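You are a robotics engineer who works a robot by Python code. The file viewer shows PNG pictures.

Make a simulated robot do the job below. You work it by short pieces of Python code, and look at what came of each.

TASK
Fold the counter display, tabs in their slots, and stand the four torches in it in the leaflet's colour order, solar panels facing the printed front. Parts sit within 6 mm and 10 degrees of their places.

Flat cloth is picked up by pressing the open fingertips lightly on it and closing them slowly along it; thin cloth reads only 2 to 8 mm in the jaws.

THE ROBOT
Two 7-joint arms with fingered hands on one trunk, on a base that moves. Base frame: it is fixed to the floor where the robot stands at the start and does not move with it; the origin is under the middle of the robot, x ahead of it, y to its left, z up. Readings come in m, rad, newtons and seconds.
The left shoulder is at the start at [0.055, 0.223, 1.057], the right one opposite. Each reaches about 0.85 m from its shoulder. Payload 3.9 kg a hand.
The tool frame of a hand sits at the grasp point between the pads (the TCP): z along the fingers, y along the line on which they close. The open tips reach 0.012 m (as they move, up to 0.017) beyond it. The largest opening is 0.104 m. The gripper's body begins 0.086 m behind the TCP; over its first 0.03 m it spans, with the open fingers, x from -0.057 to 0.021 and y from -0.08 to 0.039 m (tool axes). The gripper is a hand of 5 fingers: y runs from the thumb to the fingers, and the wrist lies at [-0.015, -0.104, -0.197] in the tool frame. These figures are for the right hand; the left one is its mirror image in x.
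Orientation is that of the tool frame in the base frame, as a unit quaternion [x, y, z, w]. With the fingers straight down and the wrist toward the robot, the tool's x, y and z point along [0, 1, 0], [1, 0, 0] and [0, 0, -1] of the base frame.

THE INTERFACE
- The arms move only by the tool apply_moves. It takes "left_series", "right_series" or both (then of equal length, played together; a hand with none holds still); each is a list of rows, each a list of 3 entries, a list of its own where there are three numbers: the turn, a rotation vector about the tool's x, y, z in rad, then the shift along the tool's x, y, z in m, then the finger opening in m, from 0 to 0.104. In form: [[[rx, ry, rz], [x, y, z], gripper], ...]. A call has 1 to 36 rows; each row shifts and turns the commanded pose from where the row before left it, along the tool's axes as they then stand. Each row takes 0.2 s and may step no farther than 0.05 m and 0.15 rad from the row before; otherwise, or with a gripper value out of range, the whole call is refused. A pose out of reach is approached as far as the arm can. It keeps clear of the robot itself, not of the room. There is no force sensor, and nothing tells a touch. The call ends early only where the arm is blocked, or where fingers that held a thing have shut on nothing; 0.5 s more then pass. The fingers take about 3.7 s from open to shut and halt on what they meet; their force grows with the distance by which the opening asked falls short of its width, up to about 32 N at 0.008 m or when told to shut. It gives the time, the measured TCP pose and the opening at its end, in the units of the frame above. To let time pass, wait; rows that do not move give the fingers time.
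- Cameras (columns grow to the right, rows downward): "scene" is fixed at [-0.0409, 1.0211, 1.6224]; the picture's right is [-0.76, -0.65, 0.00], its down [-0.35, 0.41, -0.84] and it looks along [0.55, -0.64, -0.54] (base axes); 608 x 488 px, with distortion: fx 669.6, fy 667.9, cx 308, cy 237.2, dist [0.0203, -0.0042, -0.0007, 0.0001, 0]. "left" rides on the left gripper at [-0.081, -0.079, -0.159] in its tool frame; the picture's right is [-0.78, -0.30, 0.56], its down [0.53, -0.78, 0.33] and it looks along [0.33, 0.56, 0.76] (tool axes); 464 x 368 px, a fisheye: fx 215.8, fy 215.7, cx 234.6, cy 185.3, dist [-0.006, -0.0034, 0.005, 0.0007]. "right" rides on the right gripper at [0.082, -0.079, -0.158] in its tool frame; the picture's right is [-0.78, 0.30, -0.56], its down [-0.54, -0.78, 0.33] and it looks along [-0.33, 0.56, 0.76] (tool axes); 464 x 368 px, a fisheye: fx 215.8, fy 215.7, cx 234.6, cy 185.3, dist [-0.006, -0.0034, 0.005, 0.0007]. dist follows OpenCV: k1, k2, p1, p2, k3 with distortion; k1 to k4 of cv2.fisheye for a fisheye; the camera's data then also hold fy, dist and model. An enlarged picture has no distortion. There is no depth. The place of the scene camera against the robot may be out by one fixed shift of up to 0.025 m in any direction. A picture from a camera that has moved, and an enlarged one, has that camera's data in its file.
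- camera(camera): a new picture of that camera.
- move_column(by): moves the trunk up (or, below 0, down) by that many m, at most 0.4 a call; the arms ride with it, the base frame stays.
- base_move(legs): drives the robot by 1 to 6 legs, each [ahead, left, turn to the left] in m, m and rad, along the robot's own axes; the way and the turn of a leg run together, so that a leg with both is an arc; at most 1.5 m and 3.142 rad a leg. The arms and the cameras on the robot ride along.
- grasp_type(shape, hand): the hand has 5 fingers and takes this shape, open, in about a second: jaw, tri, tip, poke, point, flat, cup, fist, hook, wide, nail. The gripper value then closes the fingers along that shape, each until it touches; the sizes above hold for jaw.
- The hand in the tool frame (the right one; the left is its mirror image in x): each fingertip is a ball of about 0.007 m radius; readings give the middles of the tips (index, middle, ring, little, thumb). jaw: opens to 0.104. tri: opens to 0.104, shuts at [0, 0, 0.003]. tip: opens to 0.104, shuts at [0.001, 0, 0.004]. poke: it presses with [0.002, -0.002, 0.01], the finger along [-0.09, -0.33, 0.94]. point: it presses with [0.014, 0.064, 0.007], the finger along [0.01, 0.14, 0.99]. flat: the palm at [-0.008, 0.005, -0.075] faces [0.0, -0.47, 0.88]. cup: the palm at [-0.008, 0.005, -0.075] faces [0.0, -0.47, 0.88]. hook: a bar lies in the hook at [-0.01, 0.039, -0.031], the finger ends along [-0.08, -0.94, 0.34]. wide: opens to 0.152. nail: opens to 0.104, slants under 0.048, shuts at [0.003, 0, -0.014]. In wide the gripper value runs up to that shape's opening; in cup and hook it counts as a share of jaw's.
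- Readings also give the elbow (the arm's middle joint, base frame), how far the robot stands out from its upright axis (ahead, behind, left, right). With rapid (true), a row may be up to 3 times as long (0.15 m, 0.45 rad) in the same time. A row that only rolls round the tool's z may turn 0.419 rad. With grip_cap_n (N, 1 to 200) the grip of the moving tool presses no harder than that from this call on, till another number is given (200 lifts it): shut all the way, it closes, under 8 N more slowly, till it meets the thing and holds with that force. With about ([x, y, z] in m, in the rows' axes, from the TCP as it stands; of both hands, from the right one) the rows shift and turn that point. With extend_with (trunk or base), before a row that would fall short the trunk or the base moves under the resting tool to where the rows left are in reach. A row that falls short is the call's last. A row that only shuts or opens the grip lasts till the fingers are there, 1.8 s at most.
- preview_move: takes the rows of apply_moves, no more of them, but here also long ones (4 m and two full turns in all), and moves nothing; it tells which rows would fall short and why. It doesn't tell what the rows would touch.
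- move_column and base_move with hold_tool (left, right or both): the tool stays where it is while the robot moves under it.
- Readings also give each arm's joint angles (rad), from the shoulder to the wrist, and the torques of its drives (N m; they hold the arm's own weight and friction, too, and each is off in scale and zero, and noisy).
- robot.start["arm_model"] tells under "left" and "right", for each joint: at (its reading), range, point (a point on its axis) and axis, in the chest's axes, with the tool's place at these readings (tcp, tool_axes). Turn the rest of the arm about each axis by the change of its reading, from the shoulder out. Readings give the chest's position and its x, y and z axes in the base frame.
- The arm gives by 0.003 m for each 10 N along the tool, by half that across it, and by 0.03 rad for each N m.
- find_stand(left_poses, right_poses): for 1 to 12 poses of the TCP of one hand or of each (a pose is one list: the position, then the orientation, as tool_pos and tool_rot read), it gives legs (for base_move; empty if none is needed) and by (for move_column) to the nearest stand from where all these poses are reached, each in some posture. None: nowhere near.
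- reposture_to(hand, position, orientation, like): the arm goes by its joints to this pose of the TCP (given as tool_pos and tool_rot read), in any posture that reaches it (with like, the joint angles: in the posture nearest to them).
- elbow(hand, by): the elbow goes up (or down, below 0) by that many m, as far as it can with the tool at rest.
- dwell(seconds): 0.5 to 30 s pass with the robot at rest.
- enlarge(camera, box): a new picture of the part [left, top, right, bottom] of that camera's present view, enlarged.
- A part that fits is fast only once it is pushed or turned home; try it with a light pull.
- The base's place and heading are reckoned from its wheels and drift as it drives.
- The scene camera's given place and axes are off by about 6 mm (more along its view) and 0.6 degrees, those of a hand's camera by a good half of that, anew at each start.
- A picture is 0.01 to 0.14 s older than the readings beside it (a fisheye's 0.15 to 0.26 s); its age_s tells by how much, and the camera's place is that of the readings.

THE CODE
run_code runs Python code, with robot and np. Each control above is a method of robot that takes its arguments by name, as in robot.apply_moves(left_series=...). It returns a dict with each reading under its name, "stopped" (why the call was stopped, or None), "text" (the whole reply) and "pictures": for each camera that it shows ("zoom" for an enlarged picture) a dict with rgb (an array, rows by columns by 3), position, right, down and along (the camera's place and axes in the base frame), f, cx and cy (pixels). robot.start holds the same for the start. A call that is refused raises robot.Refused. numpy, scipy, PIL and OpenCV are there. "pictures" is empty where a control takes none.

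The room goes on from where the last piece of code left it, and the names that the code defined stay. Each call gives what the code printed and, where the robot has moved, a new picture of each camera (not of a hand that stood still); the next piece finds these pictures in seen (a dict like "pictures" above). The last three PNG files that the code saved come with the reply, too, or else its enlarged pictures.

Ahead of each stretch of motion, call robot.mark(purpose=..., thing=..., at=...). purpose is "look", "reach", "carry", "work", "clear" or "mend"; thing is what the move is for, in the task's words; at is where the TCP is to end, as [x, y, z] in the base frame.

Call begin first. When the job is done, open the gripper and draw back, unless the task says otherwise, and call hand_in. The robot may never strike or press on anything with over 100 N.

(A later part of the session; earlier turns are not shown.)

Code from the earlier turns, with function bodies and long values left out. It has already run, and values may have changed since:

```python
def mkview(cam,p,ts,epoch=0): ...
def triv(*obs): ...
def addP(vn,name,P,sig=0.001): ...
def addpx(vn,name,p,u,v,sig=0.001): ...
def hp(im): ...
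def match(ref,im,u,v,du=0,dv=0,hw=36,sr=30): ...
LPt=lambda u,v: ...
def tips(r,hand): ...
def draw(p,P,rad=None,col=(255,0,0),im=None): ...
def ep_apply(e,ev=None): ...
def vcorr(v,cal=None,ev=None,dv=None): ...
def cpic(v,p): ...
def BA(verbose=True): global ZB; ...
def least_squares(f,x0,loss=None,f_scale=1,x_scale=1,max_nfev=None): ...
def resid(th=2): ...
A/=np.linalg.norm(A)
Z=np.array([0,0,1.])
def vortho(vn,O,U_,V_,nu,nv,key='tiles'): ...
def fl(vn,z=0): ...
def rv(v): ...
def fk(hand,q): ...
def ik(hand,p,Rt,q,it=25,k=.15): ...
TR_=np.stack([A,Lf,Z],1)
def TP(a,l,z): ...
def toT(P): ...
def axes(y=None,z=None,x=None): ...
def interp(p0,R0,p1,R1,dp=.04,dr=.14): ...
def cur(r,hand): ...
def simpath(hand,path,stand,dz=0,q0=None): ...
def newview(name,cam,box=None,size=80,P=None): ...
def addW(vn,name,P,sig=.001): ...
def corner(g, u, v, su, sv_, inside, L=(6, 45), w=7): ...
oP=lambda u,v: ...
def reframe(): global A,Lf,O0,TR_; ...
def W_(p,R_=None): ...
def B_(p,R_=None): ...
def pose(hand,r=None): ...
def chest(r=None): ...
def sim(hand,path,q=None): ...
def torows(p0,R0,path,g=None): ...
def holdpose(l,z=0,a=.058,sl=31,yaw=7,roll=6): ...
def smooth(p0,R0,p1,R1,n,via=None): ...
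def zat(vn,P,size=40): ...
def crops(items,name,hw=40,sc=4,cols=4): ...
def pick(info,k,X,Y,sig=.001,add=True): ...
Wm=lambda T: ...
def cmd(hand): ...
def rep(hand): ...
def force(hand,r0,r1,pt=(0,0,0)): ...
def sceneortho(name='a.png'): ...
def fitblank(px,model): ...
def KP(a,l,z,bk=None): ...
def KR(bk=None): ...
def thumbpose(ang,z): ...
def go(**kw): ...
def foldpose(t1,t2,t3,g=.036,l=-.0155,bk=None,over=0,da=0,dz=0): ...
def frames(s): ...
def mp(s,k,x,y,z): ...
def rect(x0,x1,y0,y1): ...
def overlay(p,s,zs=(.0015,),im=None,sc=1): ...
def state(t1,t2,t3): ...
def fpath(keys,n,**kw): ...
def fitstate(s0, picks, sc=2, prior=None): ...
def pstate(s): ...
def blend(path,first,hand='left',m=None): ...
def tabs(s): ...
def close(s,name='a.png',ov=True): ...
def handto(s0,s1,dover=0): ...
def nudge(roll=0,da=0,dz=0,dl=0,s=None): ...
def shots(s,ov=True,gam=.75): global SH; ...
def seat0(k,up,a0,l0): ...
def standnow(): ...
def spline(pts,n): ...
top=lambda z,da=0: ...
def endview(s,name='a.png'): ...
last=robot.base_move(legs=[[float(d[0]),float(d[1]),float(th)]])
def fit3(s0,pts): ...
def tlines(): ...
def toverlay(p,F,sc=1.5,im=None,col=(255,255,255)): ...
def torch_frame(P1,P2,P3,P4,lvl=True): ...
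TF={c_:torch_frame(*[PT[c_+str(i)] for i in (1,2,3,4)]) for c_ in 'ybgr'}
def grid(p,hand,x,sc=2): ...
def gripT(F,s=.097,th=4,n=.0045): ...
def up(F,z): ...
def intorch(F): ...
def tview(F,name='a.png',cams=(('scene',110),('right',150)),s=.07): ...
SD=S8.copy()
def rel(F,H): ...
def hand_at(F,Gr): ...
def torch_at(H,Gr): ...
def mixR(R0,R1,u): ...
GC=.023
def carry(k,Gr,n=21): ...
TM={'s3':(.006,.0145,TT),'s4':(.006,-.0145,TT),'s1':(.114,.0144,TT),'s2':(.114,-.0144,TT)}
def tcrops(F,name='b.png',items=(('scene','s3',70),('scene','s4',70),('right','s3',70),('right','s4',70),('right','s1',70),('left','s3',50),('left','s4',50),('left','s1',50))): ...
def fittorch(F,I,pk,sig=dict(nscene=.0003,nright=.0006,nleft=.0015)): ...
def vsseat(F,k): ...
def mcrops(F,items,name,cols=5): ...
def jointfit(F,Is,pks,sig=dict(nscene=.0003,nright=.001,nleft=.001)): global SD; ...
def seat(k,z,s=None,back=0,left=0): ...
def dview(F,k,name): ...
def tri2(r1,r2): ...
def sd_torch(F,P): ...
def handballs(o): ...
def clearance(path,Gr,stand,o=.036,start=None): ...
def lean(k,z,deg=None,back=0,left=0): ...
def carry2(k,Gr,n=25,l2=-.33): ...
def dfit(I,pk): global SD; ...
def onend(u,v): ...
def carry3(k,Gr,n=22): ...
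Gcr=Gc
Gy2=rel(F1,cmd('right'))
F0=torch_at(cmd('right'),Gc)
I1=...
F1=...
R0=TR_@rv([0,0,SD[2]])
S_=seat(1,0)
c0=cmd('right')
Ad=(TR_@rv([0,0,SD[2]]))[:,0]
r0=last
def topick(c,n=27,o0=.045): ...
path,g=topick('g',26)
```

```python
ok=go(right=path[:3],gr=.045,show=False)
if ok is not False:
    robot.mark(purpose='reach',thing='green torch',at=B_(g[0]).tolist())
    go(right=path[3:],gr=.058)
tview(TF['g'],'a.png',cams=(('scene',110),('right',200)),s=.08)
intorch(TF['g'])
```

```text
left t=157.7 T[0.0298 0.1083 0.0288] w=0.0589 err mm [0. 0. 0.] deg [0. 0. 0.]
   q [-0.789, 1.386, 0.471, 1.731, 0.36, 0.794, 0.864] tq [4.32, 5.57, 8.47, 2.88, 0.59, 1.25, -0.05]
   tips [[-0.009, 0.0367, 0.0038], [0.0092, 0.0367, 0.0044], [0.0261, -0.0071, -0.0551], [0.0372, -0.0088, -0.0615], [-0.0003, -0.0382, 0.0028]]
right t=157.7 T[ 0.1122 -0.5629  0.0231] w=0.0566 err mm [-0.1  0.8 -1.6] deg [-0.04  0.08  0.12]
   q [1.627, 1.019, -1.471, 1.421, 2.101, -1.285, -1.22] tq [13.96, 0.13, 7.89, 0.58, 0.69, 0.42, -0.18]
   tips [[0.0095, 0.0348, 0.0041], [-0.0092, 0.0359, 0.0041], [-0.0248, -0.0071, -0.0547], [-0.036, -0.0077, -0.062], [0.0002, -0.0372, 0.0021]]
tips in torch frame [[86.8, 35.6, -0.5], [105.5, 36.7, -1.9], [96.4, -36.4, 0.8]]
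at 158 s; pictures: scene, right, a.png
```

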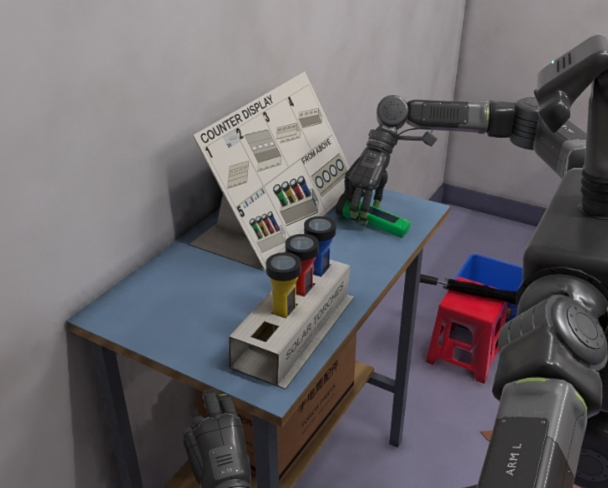

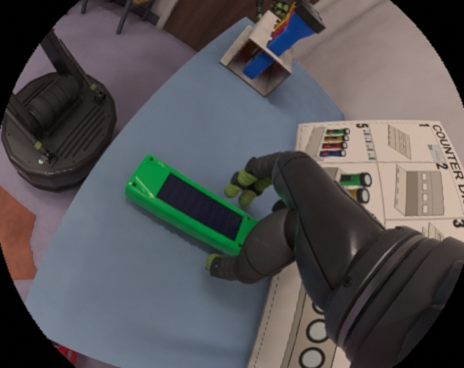

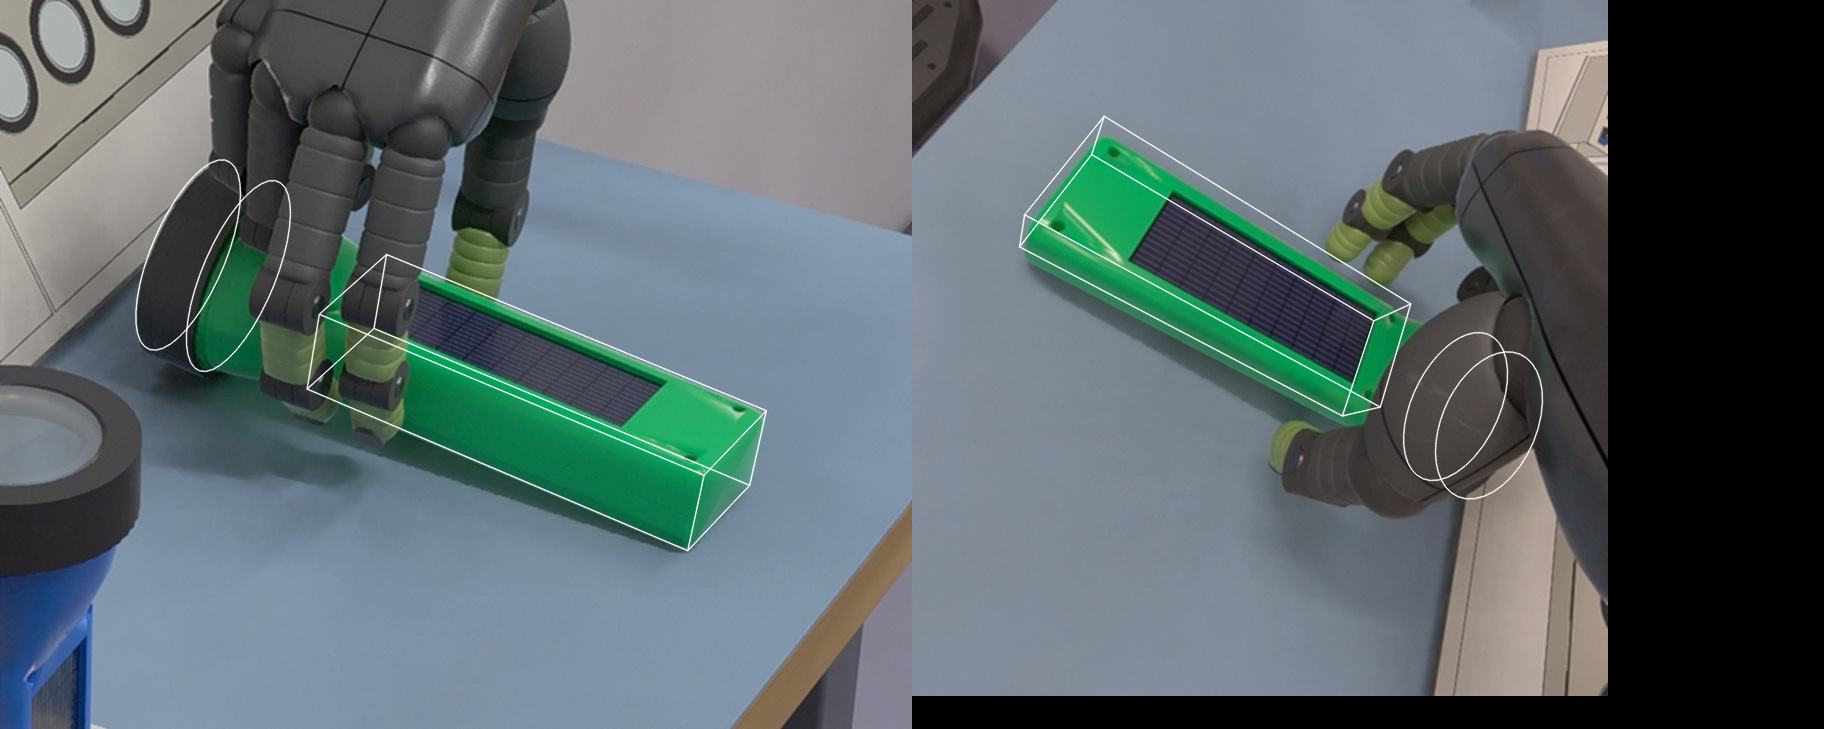

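```python
go(right=[g],gr=GC)
Gr=rel(TF['g'],pose('right'));print(Gr[0])
Gn=(np.array([.0952,.0016,.0016]),mixR(Gcr[1],Gy2[1],.5))
def carry4(k,Gr,n=27):
    c=cmd('right');pre=hand_at(lean(k,.080,deg=6),Gr);lp=toT(pre[0])[1]
    w1=(c[0]+Z*.055-A*.008,mixR(c[1],pre[1],.05))
    w2=(TP(.072,-.335,.228),mixR(c[1],pre[1],.30))
    w3=(TP(.052,lp-.012,.234),mixR(c[1],pre[1],.58))
    return spline([c,w1,w2,w3,up(pre,.008)],n)+[pre]
path=carry4(0,Gn,28)
clearance(path,Gn,[seat(3,0),seat(2,0),seat(1,0)])
ins=[hand_at(lean(0,z),Gn) for z in np.linspace(.07,0,8)]
print(robot.preview_move(right_series=torows(*cmd('right'),path+ins,GC))['text'][:300])
print([toT(p) for p in Wm(tips(last,'left'))])
```

```text
left t=159.1 T[0.0296 0.1085 0.0288] w=0.0589 err mm [0. 0. 0.] deg [0. 0. 0.]
   q [-0.787, 1.386, 0.469, 1.731, 0.361, 0.794, 0.864] tq [4.33, 5.82, 8.72, 2.52, 0.56, 1.3, -0.07]
   tips [[-0.009, 0.0367, 0.0038], [0.0092, 0.0367, 0.0044], [0.0261, -0.0071, -0.0551], [0.0372, -0.0088, -0.0615], [-0.0003, -0.0382, 0.0028]]
right t=159.1 T[ 0.113  -0.5629  0.024 ] w=0.0322 err mm [ 0.7  0.8 -0.7] deg [ 0.06 -0.05  0.13]
   q [1.627, 1.019, -1.47, 1.421, 2.101, -1.285, -1.22] tq [14.86, -0.73, 7.92, 0.28, 0.74, 0.36, -0.17]
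   tips [[0.0076, 0.0251, 0.0042], [-0.0078, 0.0249, 0.0036], [-0.025, -0.0065, -0.0611], [-0.036, -0.0072, -0.0673], [0.0002, -0.0257, 0.003]]
[0.0976 0.0008 0.0037]
[0.111, -0.564, 0.039] step 0.015 0.017 hand 228 torch 261 tail [0.017, -0.564, 0.026]
[0.109, -0.564, 0.055] step 0.016 0.02 hand 228 torch 262 tail [0.015, -0.564, 0.04]
[0.106, -0.564, 0.071] step 0.016 0.023 hand 228 torch 262 tail [0.012, -0.564, 0.054]
[0.103, -0.563, 0.087] step 0.017 0.027 hand 225 torch 260 tail [0.01, -0.563, 0.068]
[0.099, -0.554, 0.106] step 0.02 0.031 hand 212 torch 252 tail [0.007, -0.555, 0.083]
[0.096, -0.539, 0.126] step 0.026 0.035 hand 192 torch 233 tail [0.004, -0.54, 0.1]
[0.092, -0.516, 0.147] step 0.031 0.039 hand 170 torch 206 tail [0.001, -0.517, 0.117]
[0.088, -0.488, 0.168] step 0.035 0.042 hand 145 torch 177 tail [-0.001, -0.49, 0.135]
[0.084, -0.455, 0.188] step 0.038 0.044 hand 120 torch 145 tail [-0.003, -0.457, 0.151]
[0.081, -0.42, 0.205] step 0.039 0.046 hand 97 torch 111 tail [-0.005, -0.423, 0.164]
[0.077, -0.384, 0.218] step 0.038 0.047 hand 72 torch 80 tail [-0.007, -0.387, 0.173]
[0.074, -0.35, 0.226] step 0.035 0.048 hand 54 torch 54 tail [-0.008, -0.354, 0.178]
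[0.07, -0.319, 0.229] step 0.032 0.047 hand 47 torch 34 tail [-0.009, -0.323, 0.176]
[0.067, -0.283, 0.23] step 0.037 0.044 hand 47 torch 24 tail [-0.01, -0.287, 0.174]
[0.063, -0.242, 0.231] step 0.041 0.042 hand 48 torch 25 tail [-0.011, -0.247, 0.172]
[0.06, -0.201, 0.232] step 0.042 0.042 hand 49 torch 23 tail [-0.012, -0.206, 0.17]
[0.057, -0.161, 0.233] step 0.04 0.044 hand 50 torch 23 tail [-0.012, -0.166, 0.167]
[0.054, -0.125, 0.233] step 0.036 0.047 hand 50 torch 21 tail [-0.012, -0.131, 0.165]
[0.053, -0.096, 0.234] step 0.029 0.051 hand 52 torch 20 tail [-0.01, -0.103, 0.162]
[0.052, -0.076, 0.234] step 0.02 0.056 hand 58 torch 22 tail [-0.007, -0.083, 0.159]
[0.052, -0.066, 0.234] step 0.01 0.061 hand 59 torch 27 tail [-0.002, -0.074, 0.156]
[0.053, -0.063, 0.232] step 0.004 0.071 hand 59 torch 27 tail [0.005, -0.071, 0.15]
[0.053, -0.06, 0.227] step 0.006 0.084 hand 55 torch 25 tail [0.012, -0.069, 0.141]
[0.054, -0.058, 0.219] step 0.008 0.092 hand 49 torch 24 tail [0.021, -0.067, 0.13]
[0.055, -0.056, 0.21] step 0.009 0.096 hand 42 torch 24 tail [0.031, -0.066, 0.119]
[0.056, -0.055, 0.201] step 0.01 0.096 hand 33 torch 23 tail [0.041, -0.065, 0.107]
[0.057, -0.054, 0.191] step 0.009 0.094 hand 24 torch 24 tail [0.051, -0.065, 0.097]
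[0.059, -0.054, 0.182] step 0.009 0.089 hand 16 torch 25 tail [0.061, -0.066, 0.088]
[0.059, -0.054, 0.174] step 0.008 0.0 hand 11 torch 26 tail [0.061, -0.066, 0.08]
Traceback (most recent call last):
  File "code118", line 13, in <module>
    print(robot.preview_move(right_series=torows(*cmd('right'),path+ins,GC))['text'][:300])
          ~~~~~~~~~~~~~~~~~~^^^^^^^^^^^^^^^^^^^^^^^^^^^^^^^^^^^^^^^^^^^^^^^^
Refused: the rows must be a list of 1 to 36 entries
at 159 s; pictures: scene, right
```

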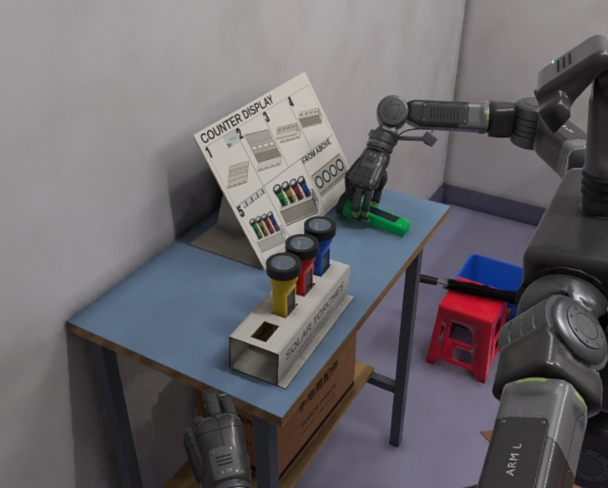

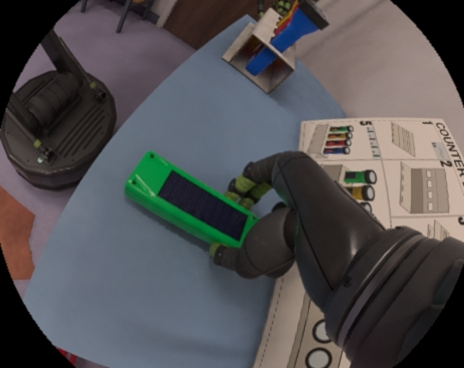

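```python
Gn=(np.array([.0962,.0016,.0016]),Gn[1]);path=carry4(0,Gn,28)
tx=robot.preview_move(right_series=torows(*cmd('right'),path+ins[1::2],GC))['text'];print(tx[:300])
print([toT(p) for p in Wm(tips(last,'left'))])
if tx.startswith('every row'):
    robot.mark(purpose='carry',thing='green torch',at=B_(hand_at(seat(0,0),Gn)[0]).tolist())
    go(right=path,gr=GC)
```

```text
every row is in reach
right fingertips at the last pose, as now bent (base frame): [[0.546, 0.475, 0.909], [0.548, 0.475, 0.926], [0.493, 0.428, 0.946], [0.488, 0.427, 0.957], [0.557, 0.426, 0.916]]
[array([0.0417, 0.0857, 0.0567]), array([0.0541, 0.099 , 0.0564]), array([0.0099, 0.1606, 0.0546]), array([0.0126, 0.173 , 0.0569]), array([ 0.0147,  0.1212, -0.0041])]
left t=165.3 T[0.03   0.1089 0.0288] w=0.0589 err mm [0. 0. 0.] deg [0. 0. 0.]
   q [-0.791, 1.384, 0.476, 1.738, 0.358, 0.787, 0.866] tq [4.28, 5.81, 8.21, 2.33, 0.52, 1.28, 0.03]
   tips [[-0.009, 0.0367, 0.0038], [0.0092, 0.0367, 0.0044], [0.0261, -0.0071, -0.0551], [0.0372, -0.0088, -0.0615], [-0.0003, -0.0382, 0.0028]]
right t=165.3 T[ 0.0583 -0.0531  0.1739] w=0.0315 err mm [-0.6  1.1 -1.5] deg [ 0.06 -0.22  0.19]
   q [1.772, -0.091, -1.682, 1.868, 0.072, -1.271, 0.073] tq [14.03, -0.54, 8.45, -0.25, -1.26, -0.15, -0.19]
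   tips [[0.0076, 0.0251, 0.0042], [-0.0078, 0.0249, 0.0036], [-0.025, -0.004, -0.0663], [-0.0365, -0.0061, -0.071], [0.0, -0.0259, 0.0031]]
at 165 s; pictures: scene, right
```

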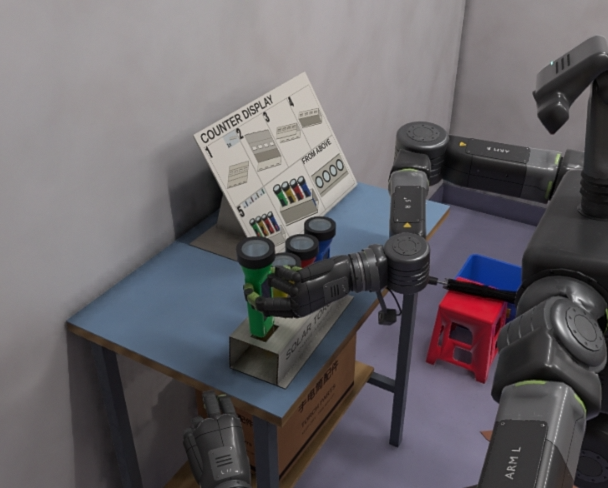

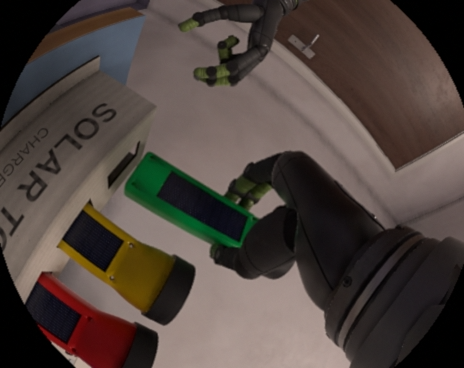

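```python
F0=torch_at(cmd('right'),Gn)
tview(F0,'a.png',cams=(('scene',140),('right',170)),s=.08)
newview('nleft','left')
items=[('scene','s3',70),('scene','s4',70),('right','s3',70),('right','s4',70),('right','s1',70),('left','s3',50),('left','s4',50),('scene','FR0',70),('scene','FL0',70),('scene','BL0',70),('scene','D4',70),('right','FL0',90),('right','FR0',90),('right','BL0',90),('right','BR0',90),('right','D4',90),('left','D4',50),('left','D6',50),('scene','s1',70),('right','FR1',90)]
I1=mcrops(F0,items,'b.png')
```

```text
at 165 s; pictures: a.png, b.png
```

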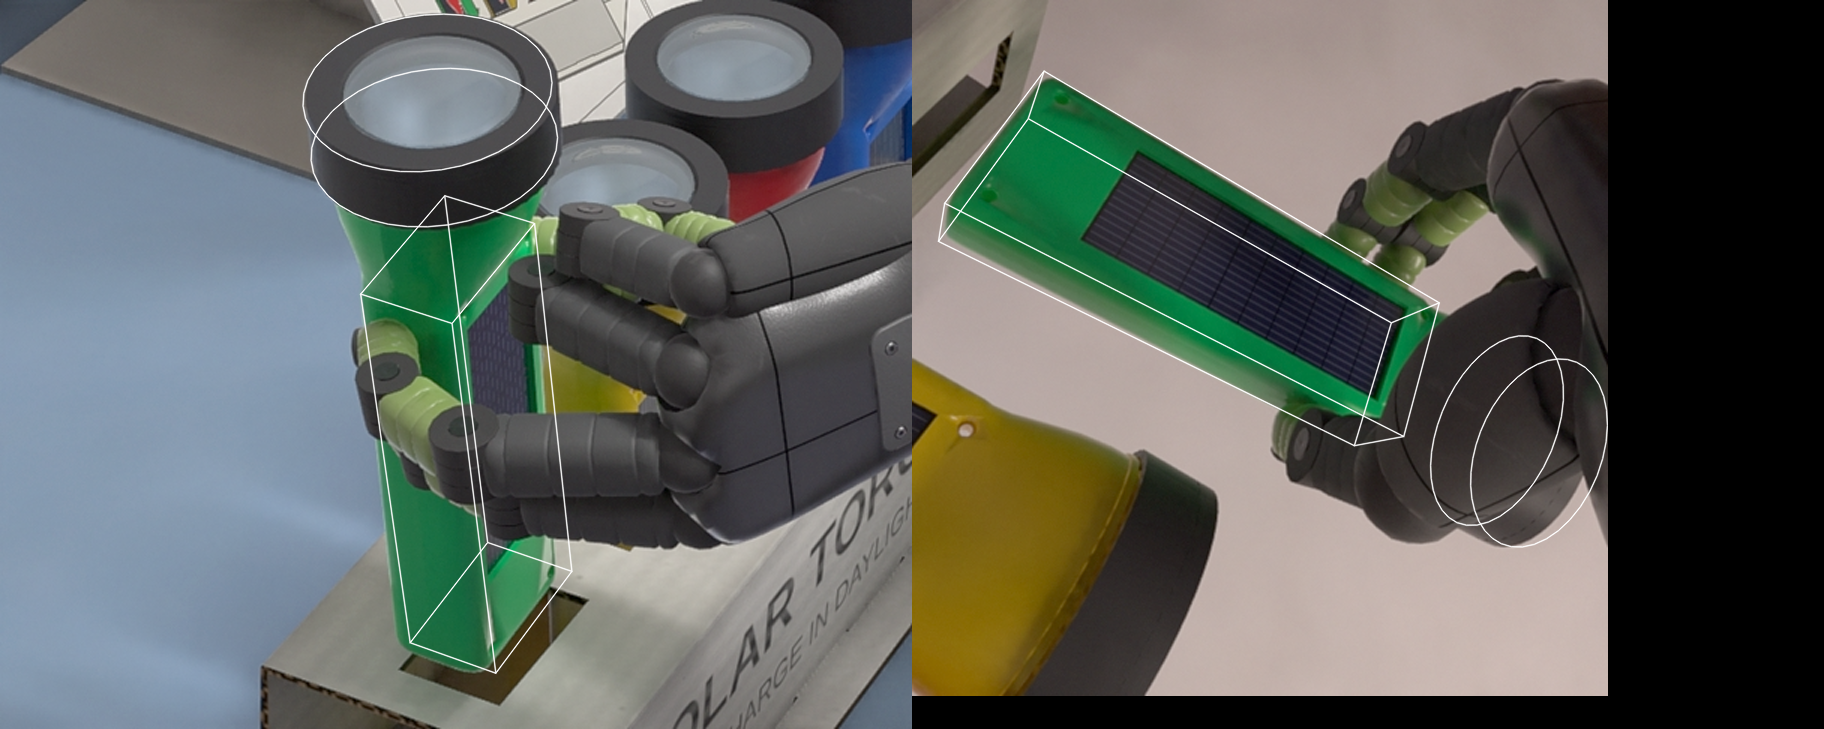

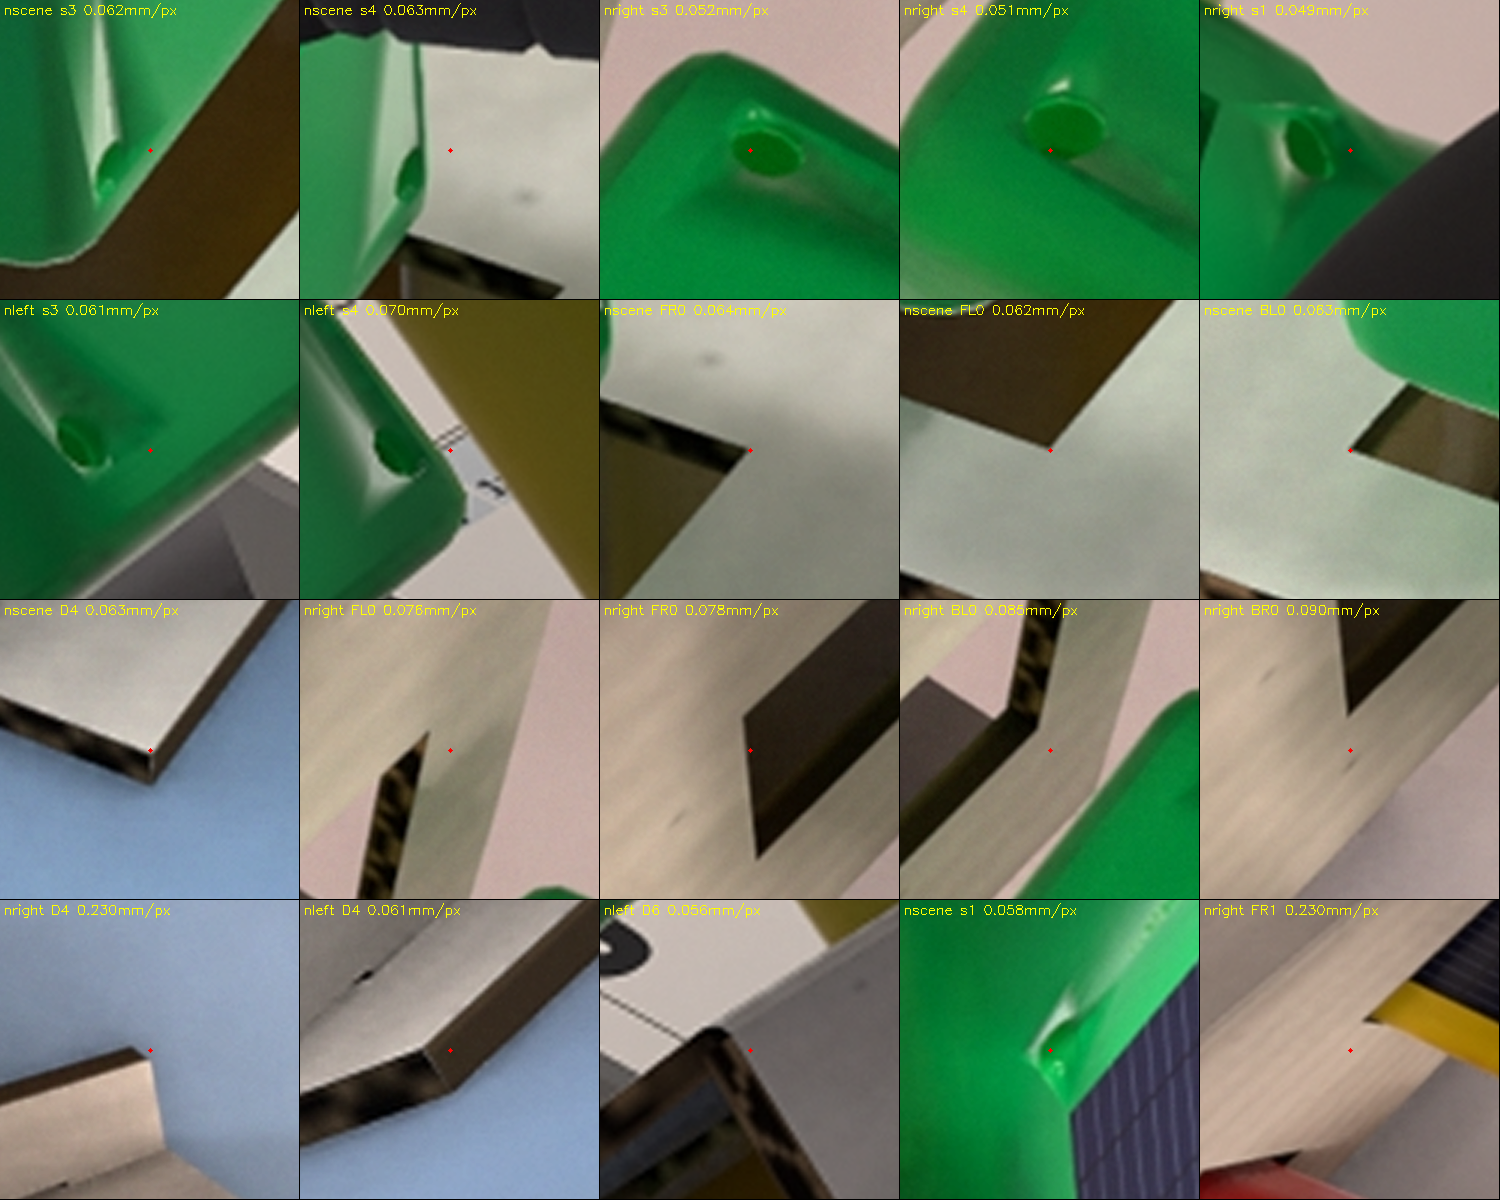

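```python
F1=jointfit(F0,[I1],[{0:(111,168),1:(408,172),2:(768,152),3:(1064,126),4:(1310,147),5:(82,443),6:(396,450),7:(750,450),8:(1050,450),9:(1350,450),10:(152,755),11:(430,729),12:(742,716),13:(1038,728),14:(1348,718),15:(150,1061),16:(425,1047),17:(722,1031),18:(1059,1042),19:(1364,1020)}])
vsseat(F1,0);vsseat(lean(0,.08,deg=6),0)
Gg=rel(F1,cmd('right'));print(Gg[0])
ent=[hand_at(lean(0,z,deg=d,back=-.0006,left=-.0003),Gg) for z,d in ((.078,4.8),(.076,5),(.073,5.1),(.070,5.2),(.067,5.4),(.064,5.6))]
clearance(ent,Gg,[seat(1,0,left=.001)])
```

```text
res/sig [4.1 3.9 2.7 2.5 1.7 1.2 1.2 2.5 2.8 2.9 1.8 2.4 2.5 1.  0.4 2.  1.  2.  2.4 2.1] sd [0.2 0.3 0.1]
right cam [-5.7 -0.1  3.8] [-0.39  0.18 -0.55] display [-0.7  1.   3.6]
tail vs hole middle (back,left,up) mm [ 1.9  2.6 81.7] turn about (back,left,up) deg [-4.8 -1.2  0.1]
tail vs hole middle (back,left,up) mm [ 0.   1.1 79.9] turn about (back,left,up) deg [-6.  0.  0.]
[0.0942 0.0011 0.001 ]
[0.059, -0.056, 0.172] step 0.004 0.021 hand 7 torch 24 tail [0.06, -0.065, 0.078]
[0.059, -0.056, 0.17] step 0.002 0.003 hand 7 torch 24 tail [0.06, -0.065, 0.076]
[0.059, -0.056, 0.167] step 0.003 0.002 hand 6 torch 24 tail [0.06, -0.066, 0.073]
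[0.059, -0.056, 0.164] step 0.003 0.002 hand 6 torch 24 tail [0.06, -0.066, 0.07]
[0.059, -0.056, 0.161] step 0.003 0.003 hand 6 torch 24 tail [0.06, -0.066, 0.067]
[0.059, -0.056, 0.158] step 0.003 0.003 hand 6 torch 25 tail [0.06, -0.067, 0.064]
at 165 s; pictures: none, as the robot has not moved
```

```python
last=robot.dwell(seconds=.6)
print(toT(pose('right')[0]),toT(cmd('right')[0]))
for c_ in ('scene','left','right'): newview('n'+c_,c_)
I1=mcrops(F0,items,'b.png')
```

```text
[ 0.0592 -0.053   0.1748] [ 0.059  -0.0542  0.1754]
at 166 s; pictures: scene, b.png
```

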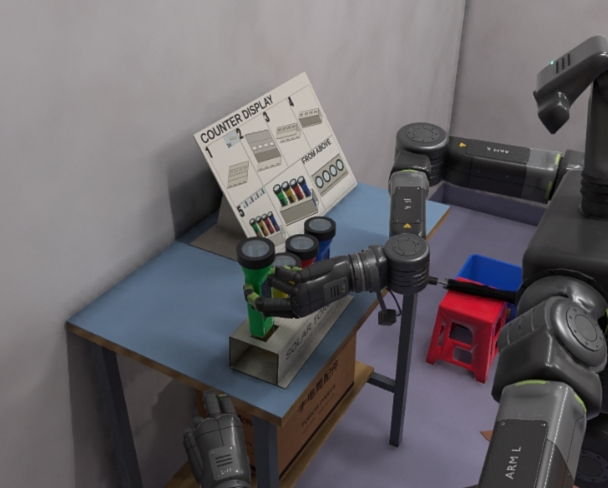

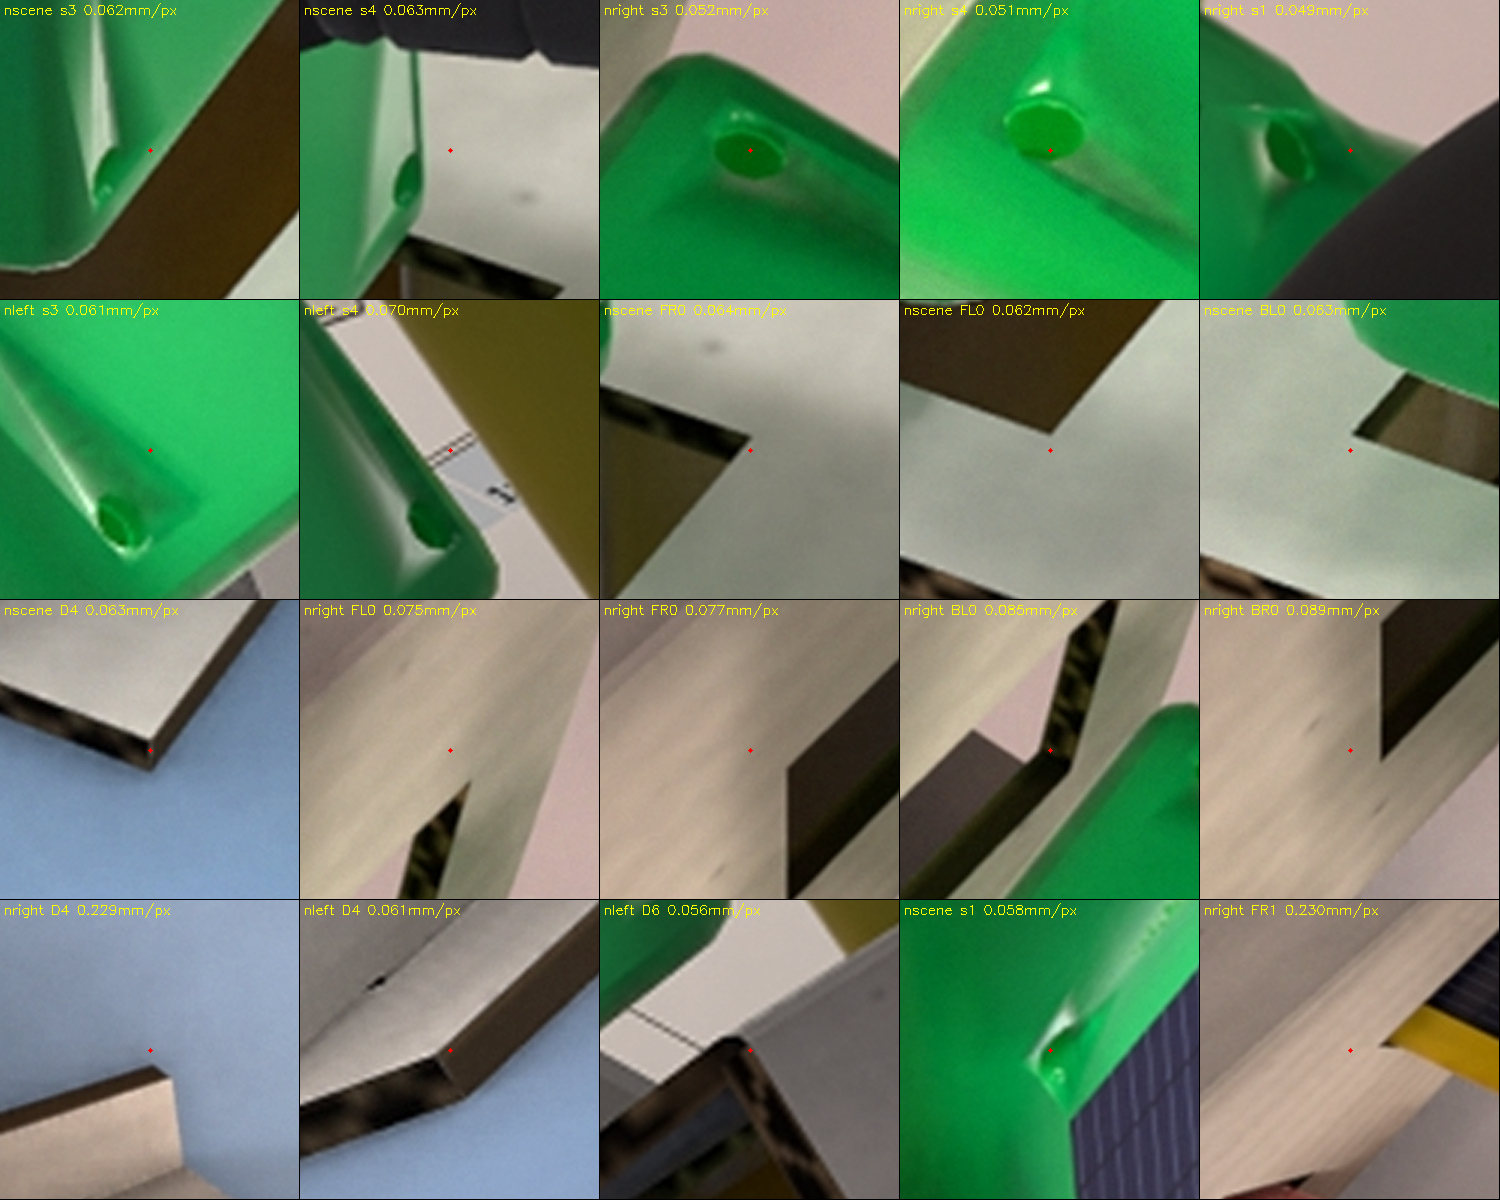

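```python
F1=jointfit(F0,[I1],[{0:(108,174),1:(406,178),2:(749,155),3:(1045,131),4:(1290,150),5:(120,522),6:(430,523),7:(753,437),8:(1052,435),9:(1351,435),10:(152,740),11:(471,779),12:(786,768),13:(1071,771),14:(1381,761),15:(171,1078),16:(436,1055),17:(739,1041),18:(1059,1048),19:(1381,1044)}])
vsseat(F1,0);vsseat(lean(0,.08,deg=6),0)
Gg=rel(F1,cmd('right'));print(Gg[0])
```

```text
res/sig [0.9 0.1 0.5 0.5 0.5 0.9 0.3 0.2 0.4 0.5 0.6 0.7 0.6 0.3 0.2 1.  0.9 1.6 1.1 0.9] sd [0.2 0.3 0.1]
right cam [-3.4 -2.7 -1.6] [ 0.08 -0.06 -0.07] display [ 0.6 -1.  -1.9]
tail vs hole middle (back,left,up) mm [ 3.1  1.7 77.4] turn about (back,left,up) deg [-4.5 -1.1  0.2]
tail vs hole middle (back,left,up) mm [-0.   1.1 79.9] turn about (back,left,up) deg [-6. -0. -0.]
[0.0986 0.0033 0.0028]
at 166 s; pictures: none, as the robot has not moved
```

```python
Gc=Gg
ent=[hand_at(lean(0,z,deg=d,back=-.0008,left=-.0004),Gc) for z,d in ((.0765,4.6),(.075,4.7),(.0725,4.8),(.070,4.9),(.067,5.0),(.064,5.1))]
clearance(ent,Gc,[seat(1,0,left=.001)])
r0=last
go(right=ent,gr=GC)
F0=torch_at(cmd('right'),Gc)
dview(None,0,'b.png')
print(force('right',r0,last))
```

```text
[0.057, -0.056, 0.175] step 0.003 0.019 hand 11 torch 23 tail [0.06, -0.067, 0.076]
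[0.057, -0.056, 0.173] step 0.002 0.002 hand 10 torch 23 tail [0.06, -0.067, 0.075]
[0.057, -0.056, 0.17] step 0.003 0.002 hand 9 torch 23 tail [0.06, -0.067, 0.072]
[0.057, -0.056, 0.168] step 0.003 0.002 hand 9 torch 23 tail [0.06, -0.067, 0.07]
[0.057, -0.056, 0.165] step 0.003 0.002 hand 8 torch 24 tail [0.06, -0.067, 0.067]
[0.057, -0.056, 0.162] step 0.003 0.002 hand 8 torch 24 tail [0.06, -0.068, 0.064]
left t=167.4 T[0.0297 0.109  0.0283] w=0.0589 err mm [0. 0. 0.] deg [0. 0. 0.]
   q [-0.792, 1.382, 0.482, 1.74, 0.353, 0.785, 0.869] tq [4.74, 5.98, 8.7, 2.96, 0.58, 1.15, -0.06]
   tips [[-0.009, 0.0367, 0.0038], [0.0092, 0.0367, 0.0044], [0.0261, -0.0071, -0.0551], [0.0372, -0.0088, -0.0615], [-0.0003, -0.0382, 0.0028]]
right t=167.4 T[ 0.0566 -0.0539  0.1606] w=0.0308 err mm [-0.4  2.  -1.3] deg [ 0.   -0.24 -0.13]
   q [1.637, -0.087, -1.614, 1.868, 0.024, -1.292, -0.049] tq [14.49, -2.26, 7.96, 1.0, -1.24, 0.06, -0.16]
   tips [[0.008, 0.0252, 0.0043], [-0.0082, 0.0246, 0.0038], [-0.025, -0.004, -0.0663], [-0.0365, -0.0061, -0.071], [0.0002, -0.0249, 0.0033]]
[ 3.6265  1.3352 -0.8182]
at 167 s; pictures: scene, right, b.png
```

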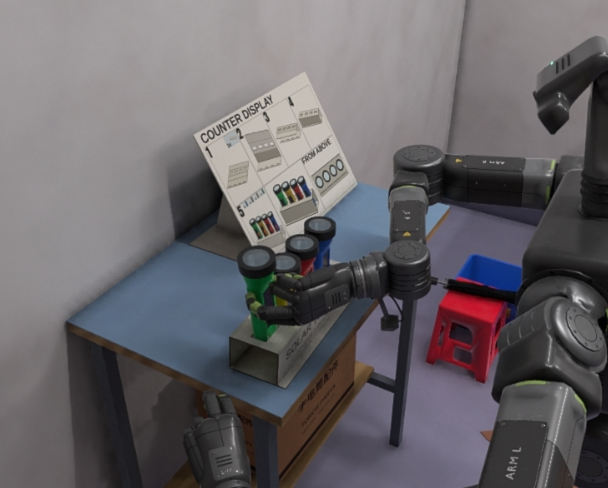

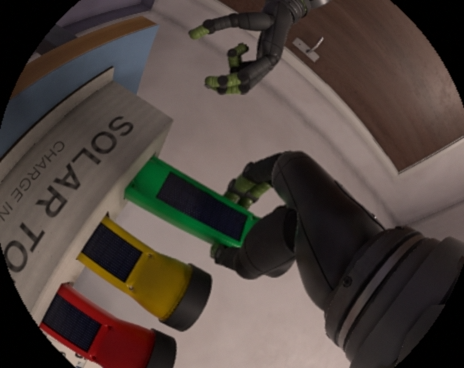

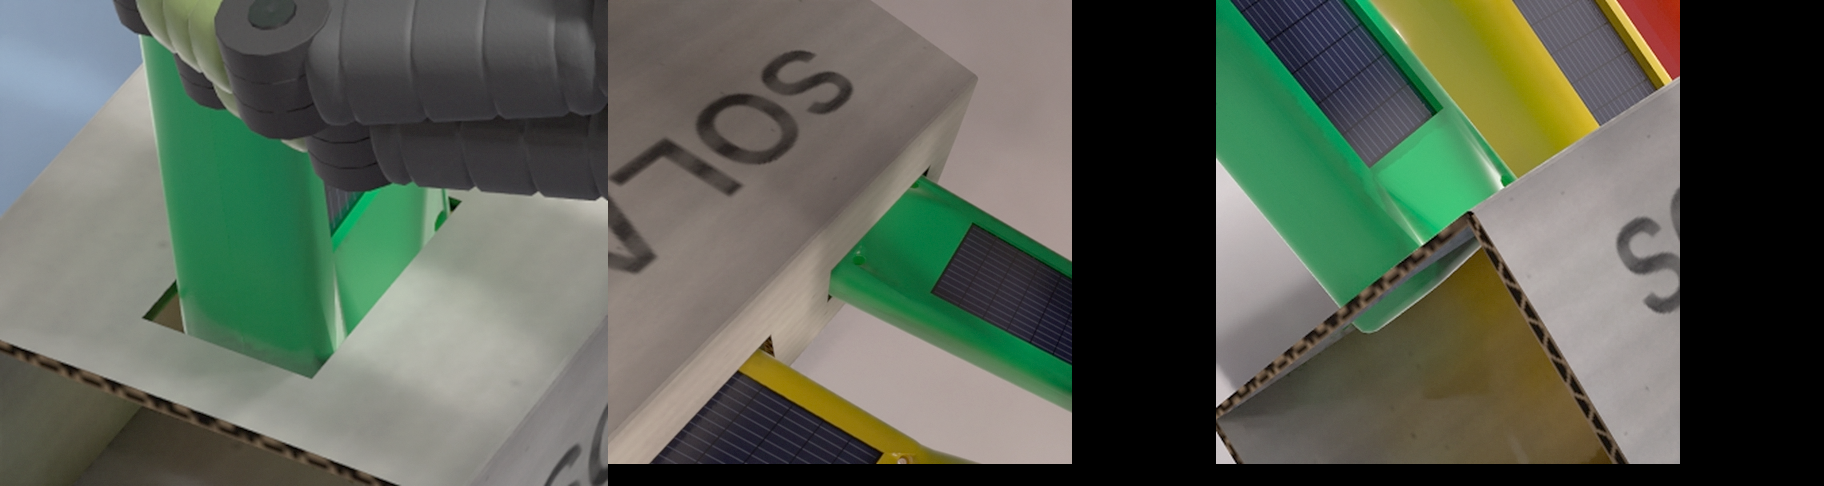

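```python
zs=[.057,.049,.041,.033,.025,.018,.012,.007,.004]
dn=[hand_at(lean(0,z,deg=np.interp(z,[.006,.034,.06],[0,6,5.3]),back=.0003,left=.0002),Gc) for z in zs]
clearance(dn,Gc,[seat(1,0,left=.001)])
r0=last
go(right=dn+[dn[-1]],gr=GC)
F0=torch_at(cmd('right'),Gc)
print(force('right',r0,last))
tview(F0,'a.png',cams=(('scene',150),('left',140)),s=.08);newview('nright','right')
I1=mcrops(F0,[('scene','BL0',70),('scene','FR0',70),('scene','D4',70),('scene','FR3',70),('scene','s1',70),('right','s1',70),('right','D6',70),('right','D4',70),('left','D6',50),('left','D4',50),('left','s2',50),('left','s3',50),('scene','D0',70),('scene','D5',70),('scene','D6',70)],'b.png')
```

```text
[0.058, -0.055, 0.155] step 0.007 0.005 hand 8 torch 24 tail [0.061, -0.068, 0.057]
[0.058, -0.056, 0.147] step 0.008 0.004 hand 8 torch 25 tail [0.061, -0.069, 0.049]
[0.058, -0.056, 0.139] step 0.008 0.004 hand 8 torch 24 tail [0.062, -0.069, 0.041]
[0.058, -0.057, 0.131] step 0.008 0.0 hand 9 torch 22 tail [0.062, -0.07, 0.033]
[0.058, -0.06, 0.123] step 0.008 0.03 hand 10 torch 19 tail [0.062, -0.07, 0.025]
[0.058, -0.061, 0.116] step 0.007 0.026 hand 9 torch 13 tail [0.061, -0.069, 0.018]
[0.058, -0.063, 0.111] step 0.006 0.022 hand 7 torch 10 tail [0.061, -0.068, 0.012]
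[0.058, -0.063, 0.106] step 0.005 0.019 hand 7 torch 8 tail [0.061, -0.067, 0.007]
[0.058, -0.064, 0.103] step 0.003 0.004 hand 6 torch 8 tail [0.061, -0.067, 0.004]
left t=169.8 T[0.0296 0.109  0.0284] w=0.0589 err mm [0. 0. 0.] deg [0. 0. 0.]
   q [-0.794, 1.381, 0.487, 1.74, 0.349, 0.785, 0.873] tq [5.04, 5.89, 8.14, 2.73, 0.54, 1.23, -0.04]
   tips [[-0.009, 0.0367, 0.0038], [0.0092, 0.0367, 0.0044], [0.0261, -0.0071, -0.0551], [0.0372, -0.0088, -0.0615], [-0.0003, -0.0382, 0.0028]]
right t=169.8 T[ 0.0576 -0.0637  0.1004] w=0.0308 err mm [-0.8 -0.2 -2.2] deg [-0.42 -0.11 -0.11]
   q [1.382, -0.037, -1.625, 1.857, -0.244, -1.225, -0.045] tq [13.57, -3.95, 7.94, 2.65, -1.23, 0.19, -0.15]
   tips [[0.008, 0.0252, 0.0043], [-0.0082, 0.0246, 0.0038], [-0.025, -0.004, -0.0663], [-0.0365, -0.0061, -0.071], [0.0013, -0.0249, 0.0022]]
[ 4.8751  2.0606 -0.8229]
at 170 s; pictures: scene, right, a.png, b.png
```

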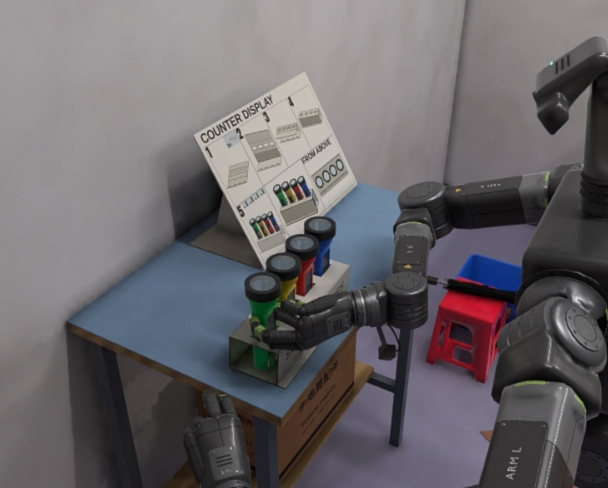

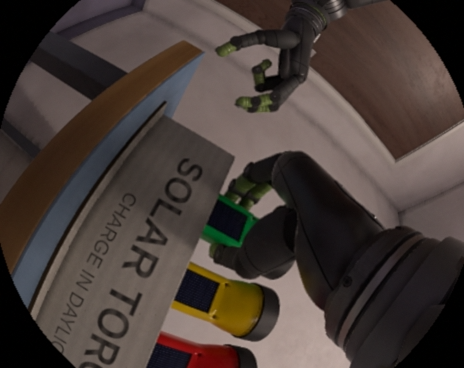

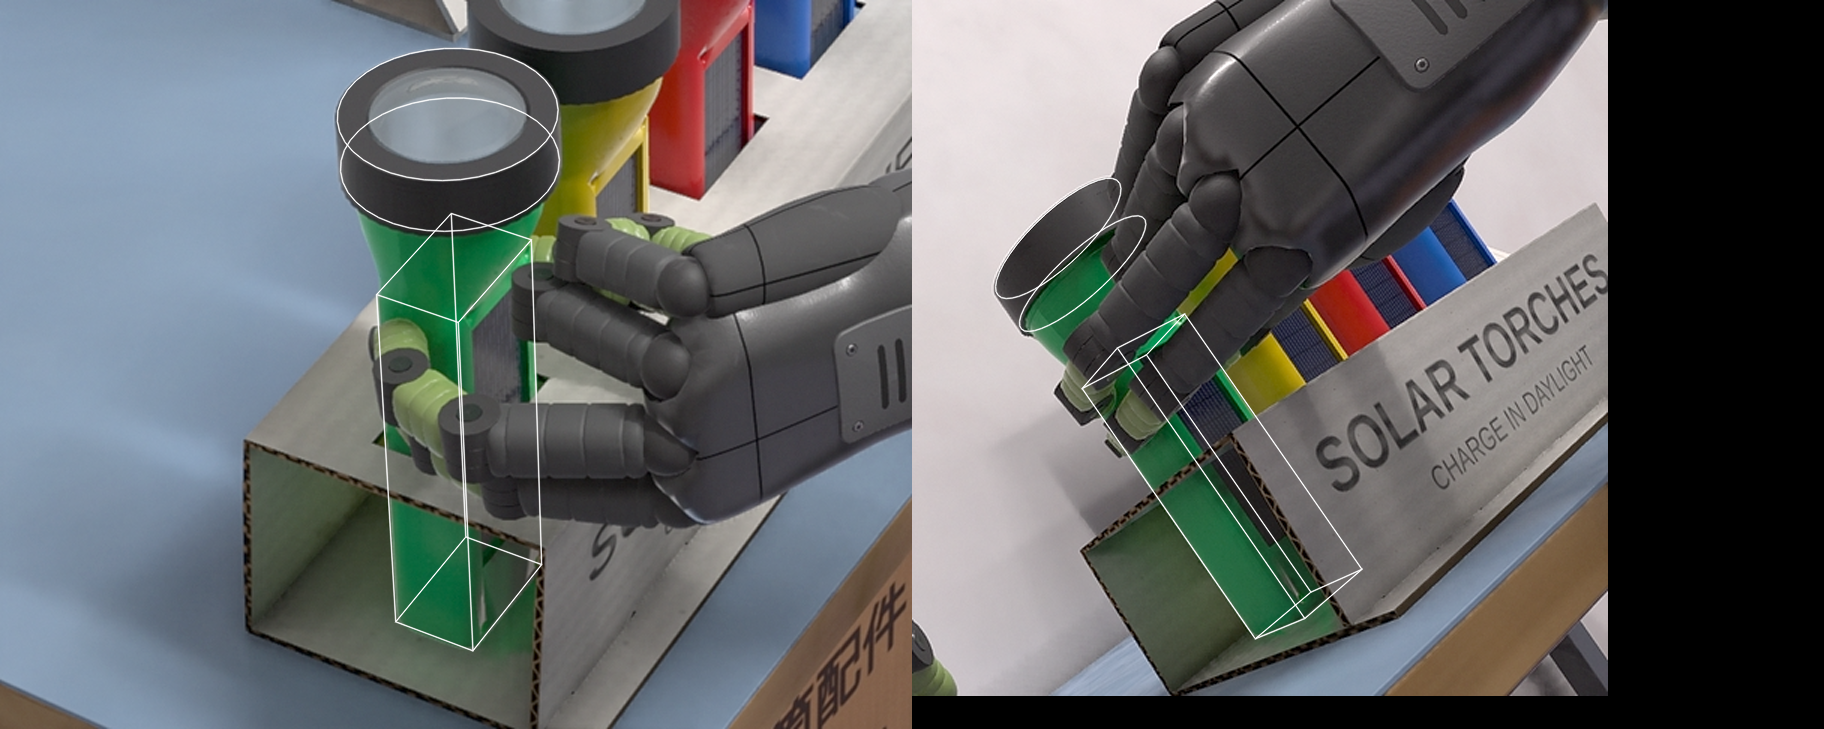

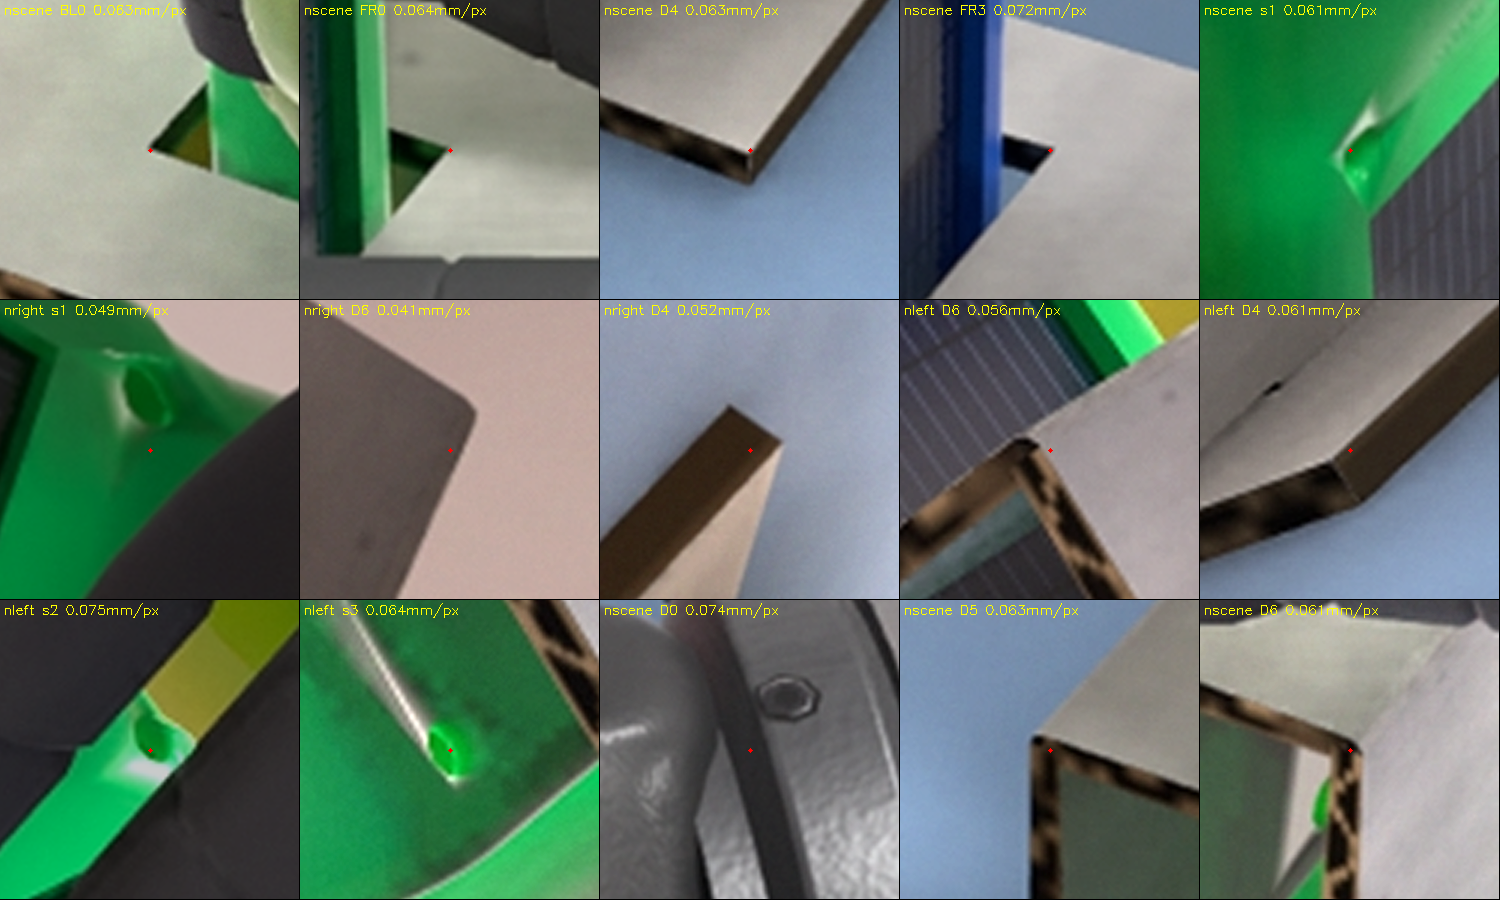

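```python
I2=mcrops(F0,[('scene','s3',70)],'c.png')
I1b=list(I1);I1b[14]=(I1[14][0],'s3',*I1[14][2:])
F1=jointfit(F0,[I1b],[{0:(149,150),1:(448,148),2:(750,153),3:(1053,148),4:(1360,150),5:(149,393),6:(470,412),7:(782,442),8:(1029,444),9:(1334,459),10:(154,739),11:(448,751),14:(1323,804)}])
vsseat(F1,0)
```

```text
res/sig [ 5.7  5.1  7.4  3.4  3.7  2.6  3.1  0.9  7.6  8.1  4.6 18.7 21.2] sd [0.6 0.5 0.3]
right cam [-2.  -4.7  0.3] [ 0.39  0.79 -0.07] display [-1.4 -2.1 11. ]
tail vs hole middle (back,left,up) mm [  1.4 -23.2   6.8] turn about (back,left,up) deg [-10.2  -2.5 -10.4]
at 170 s; pictures: c.png
```

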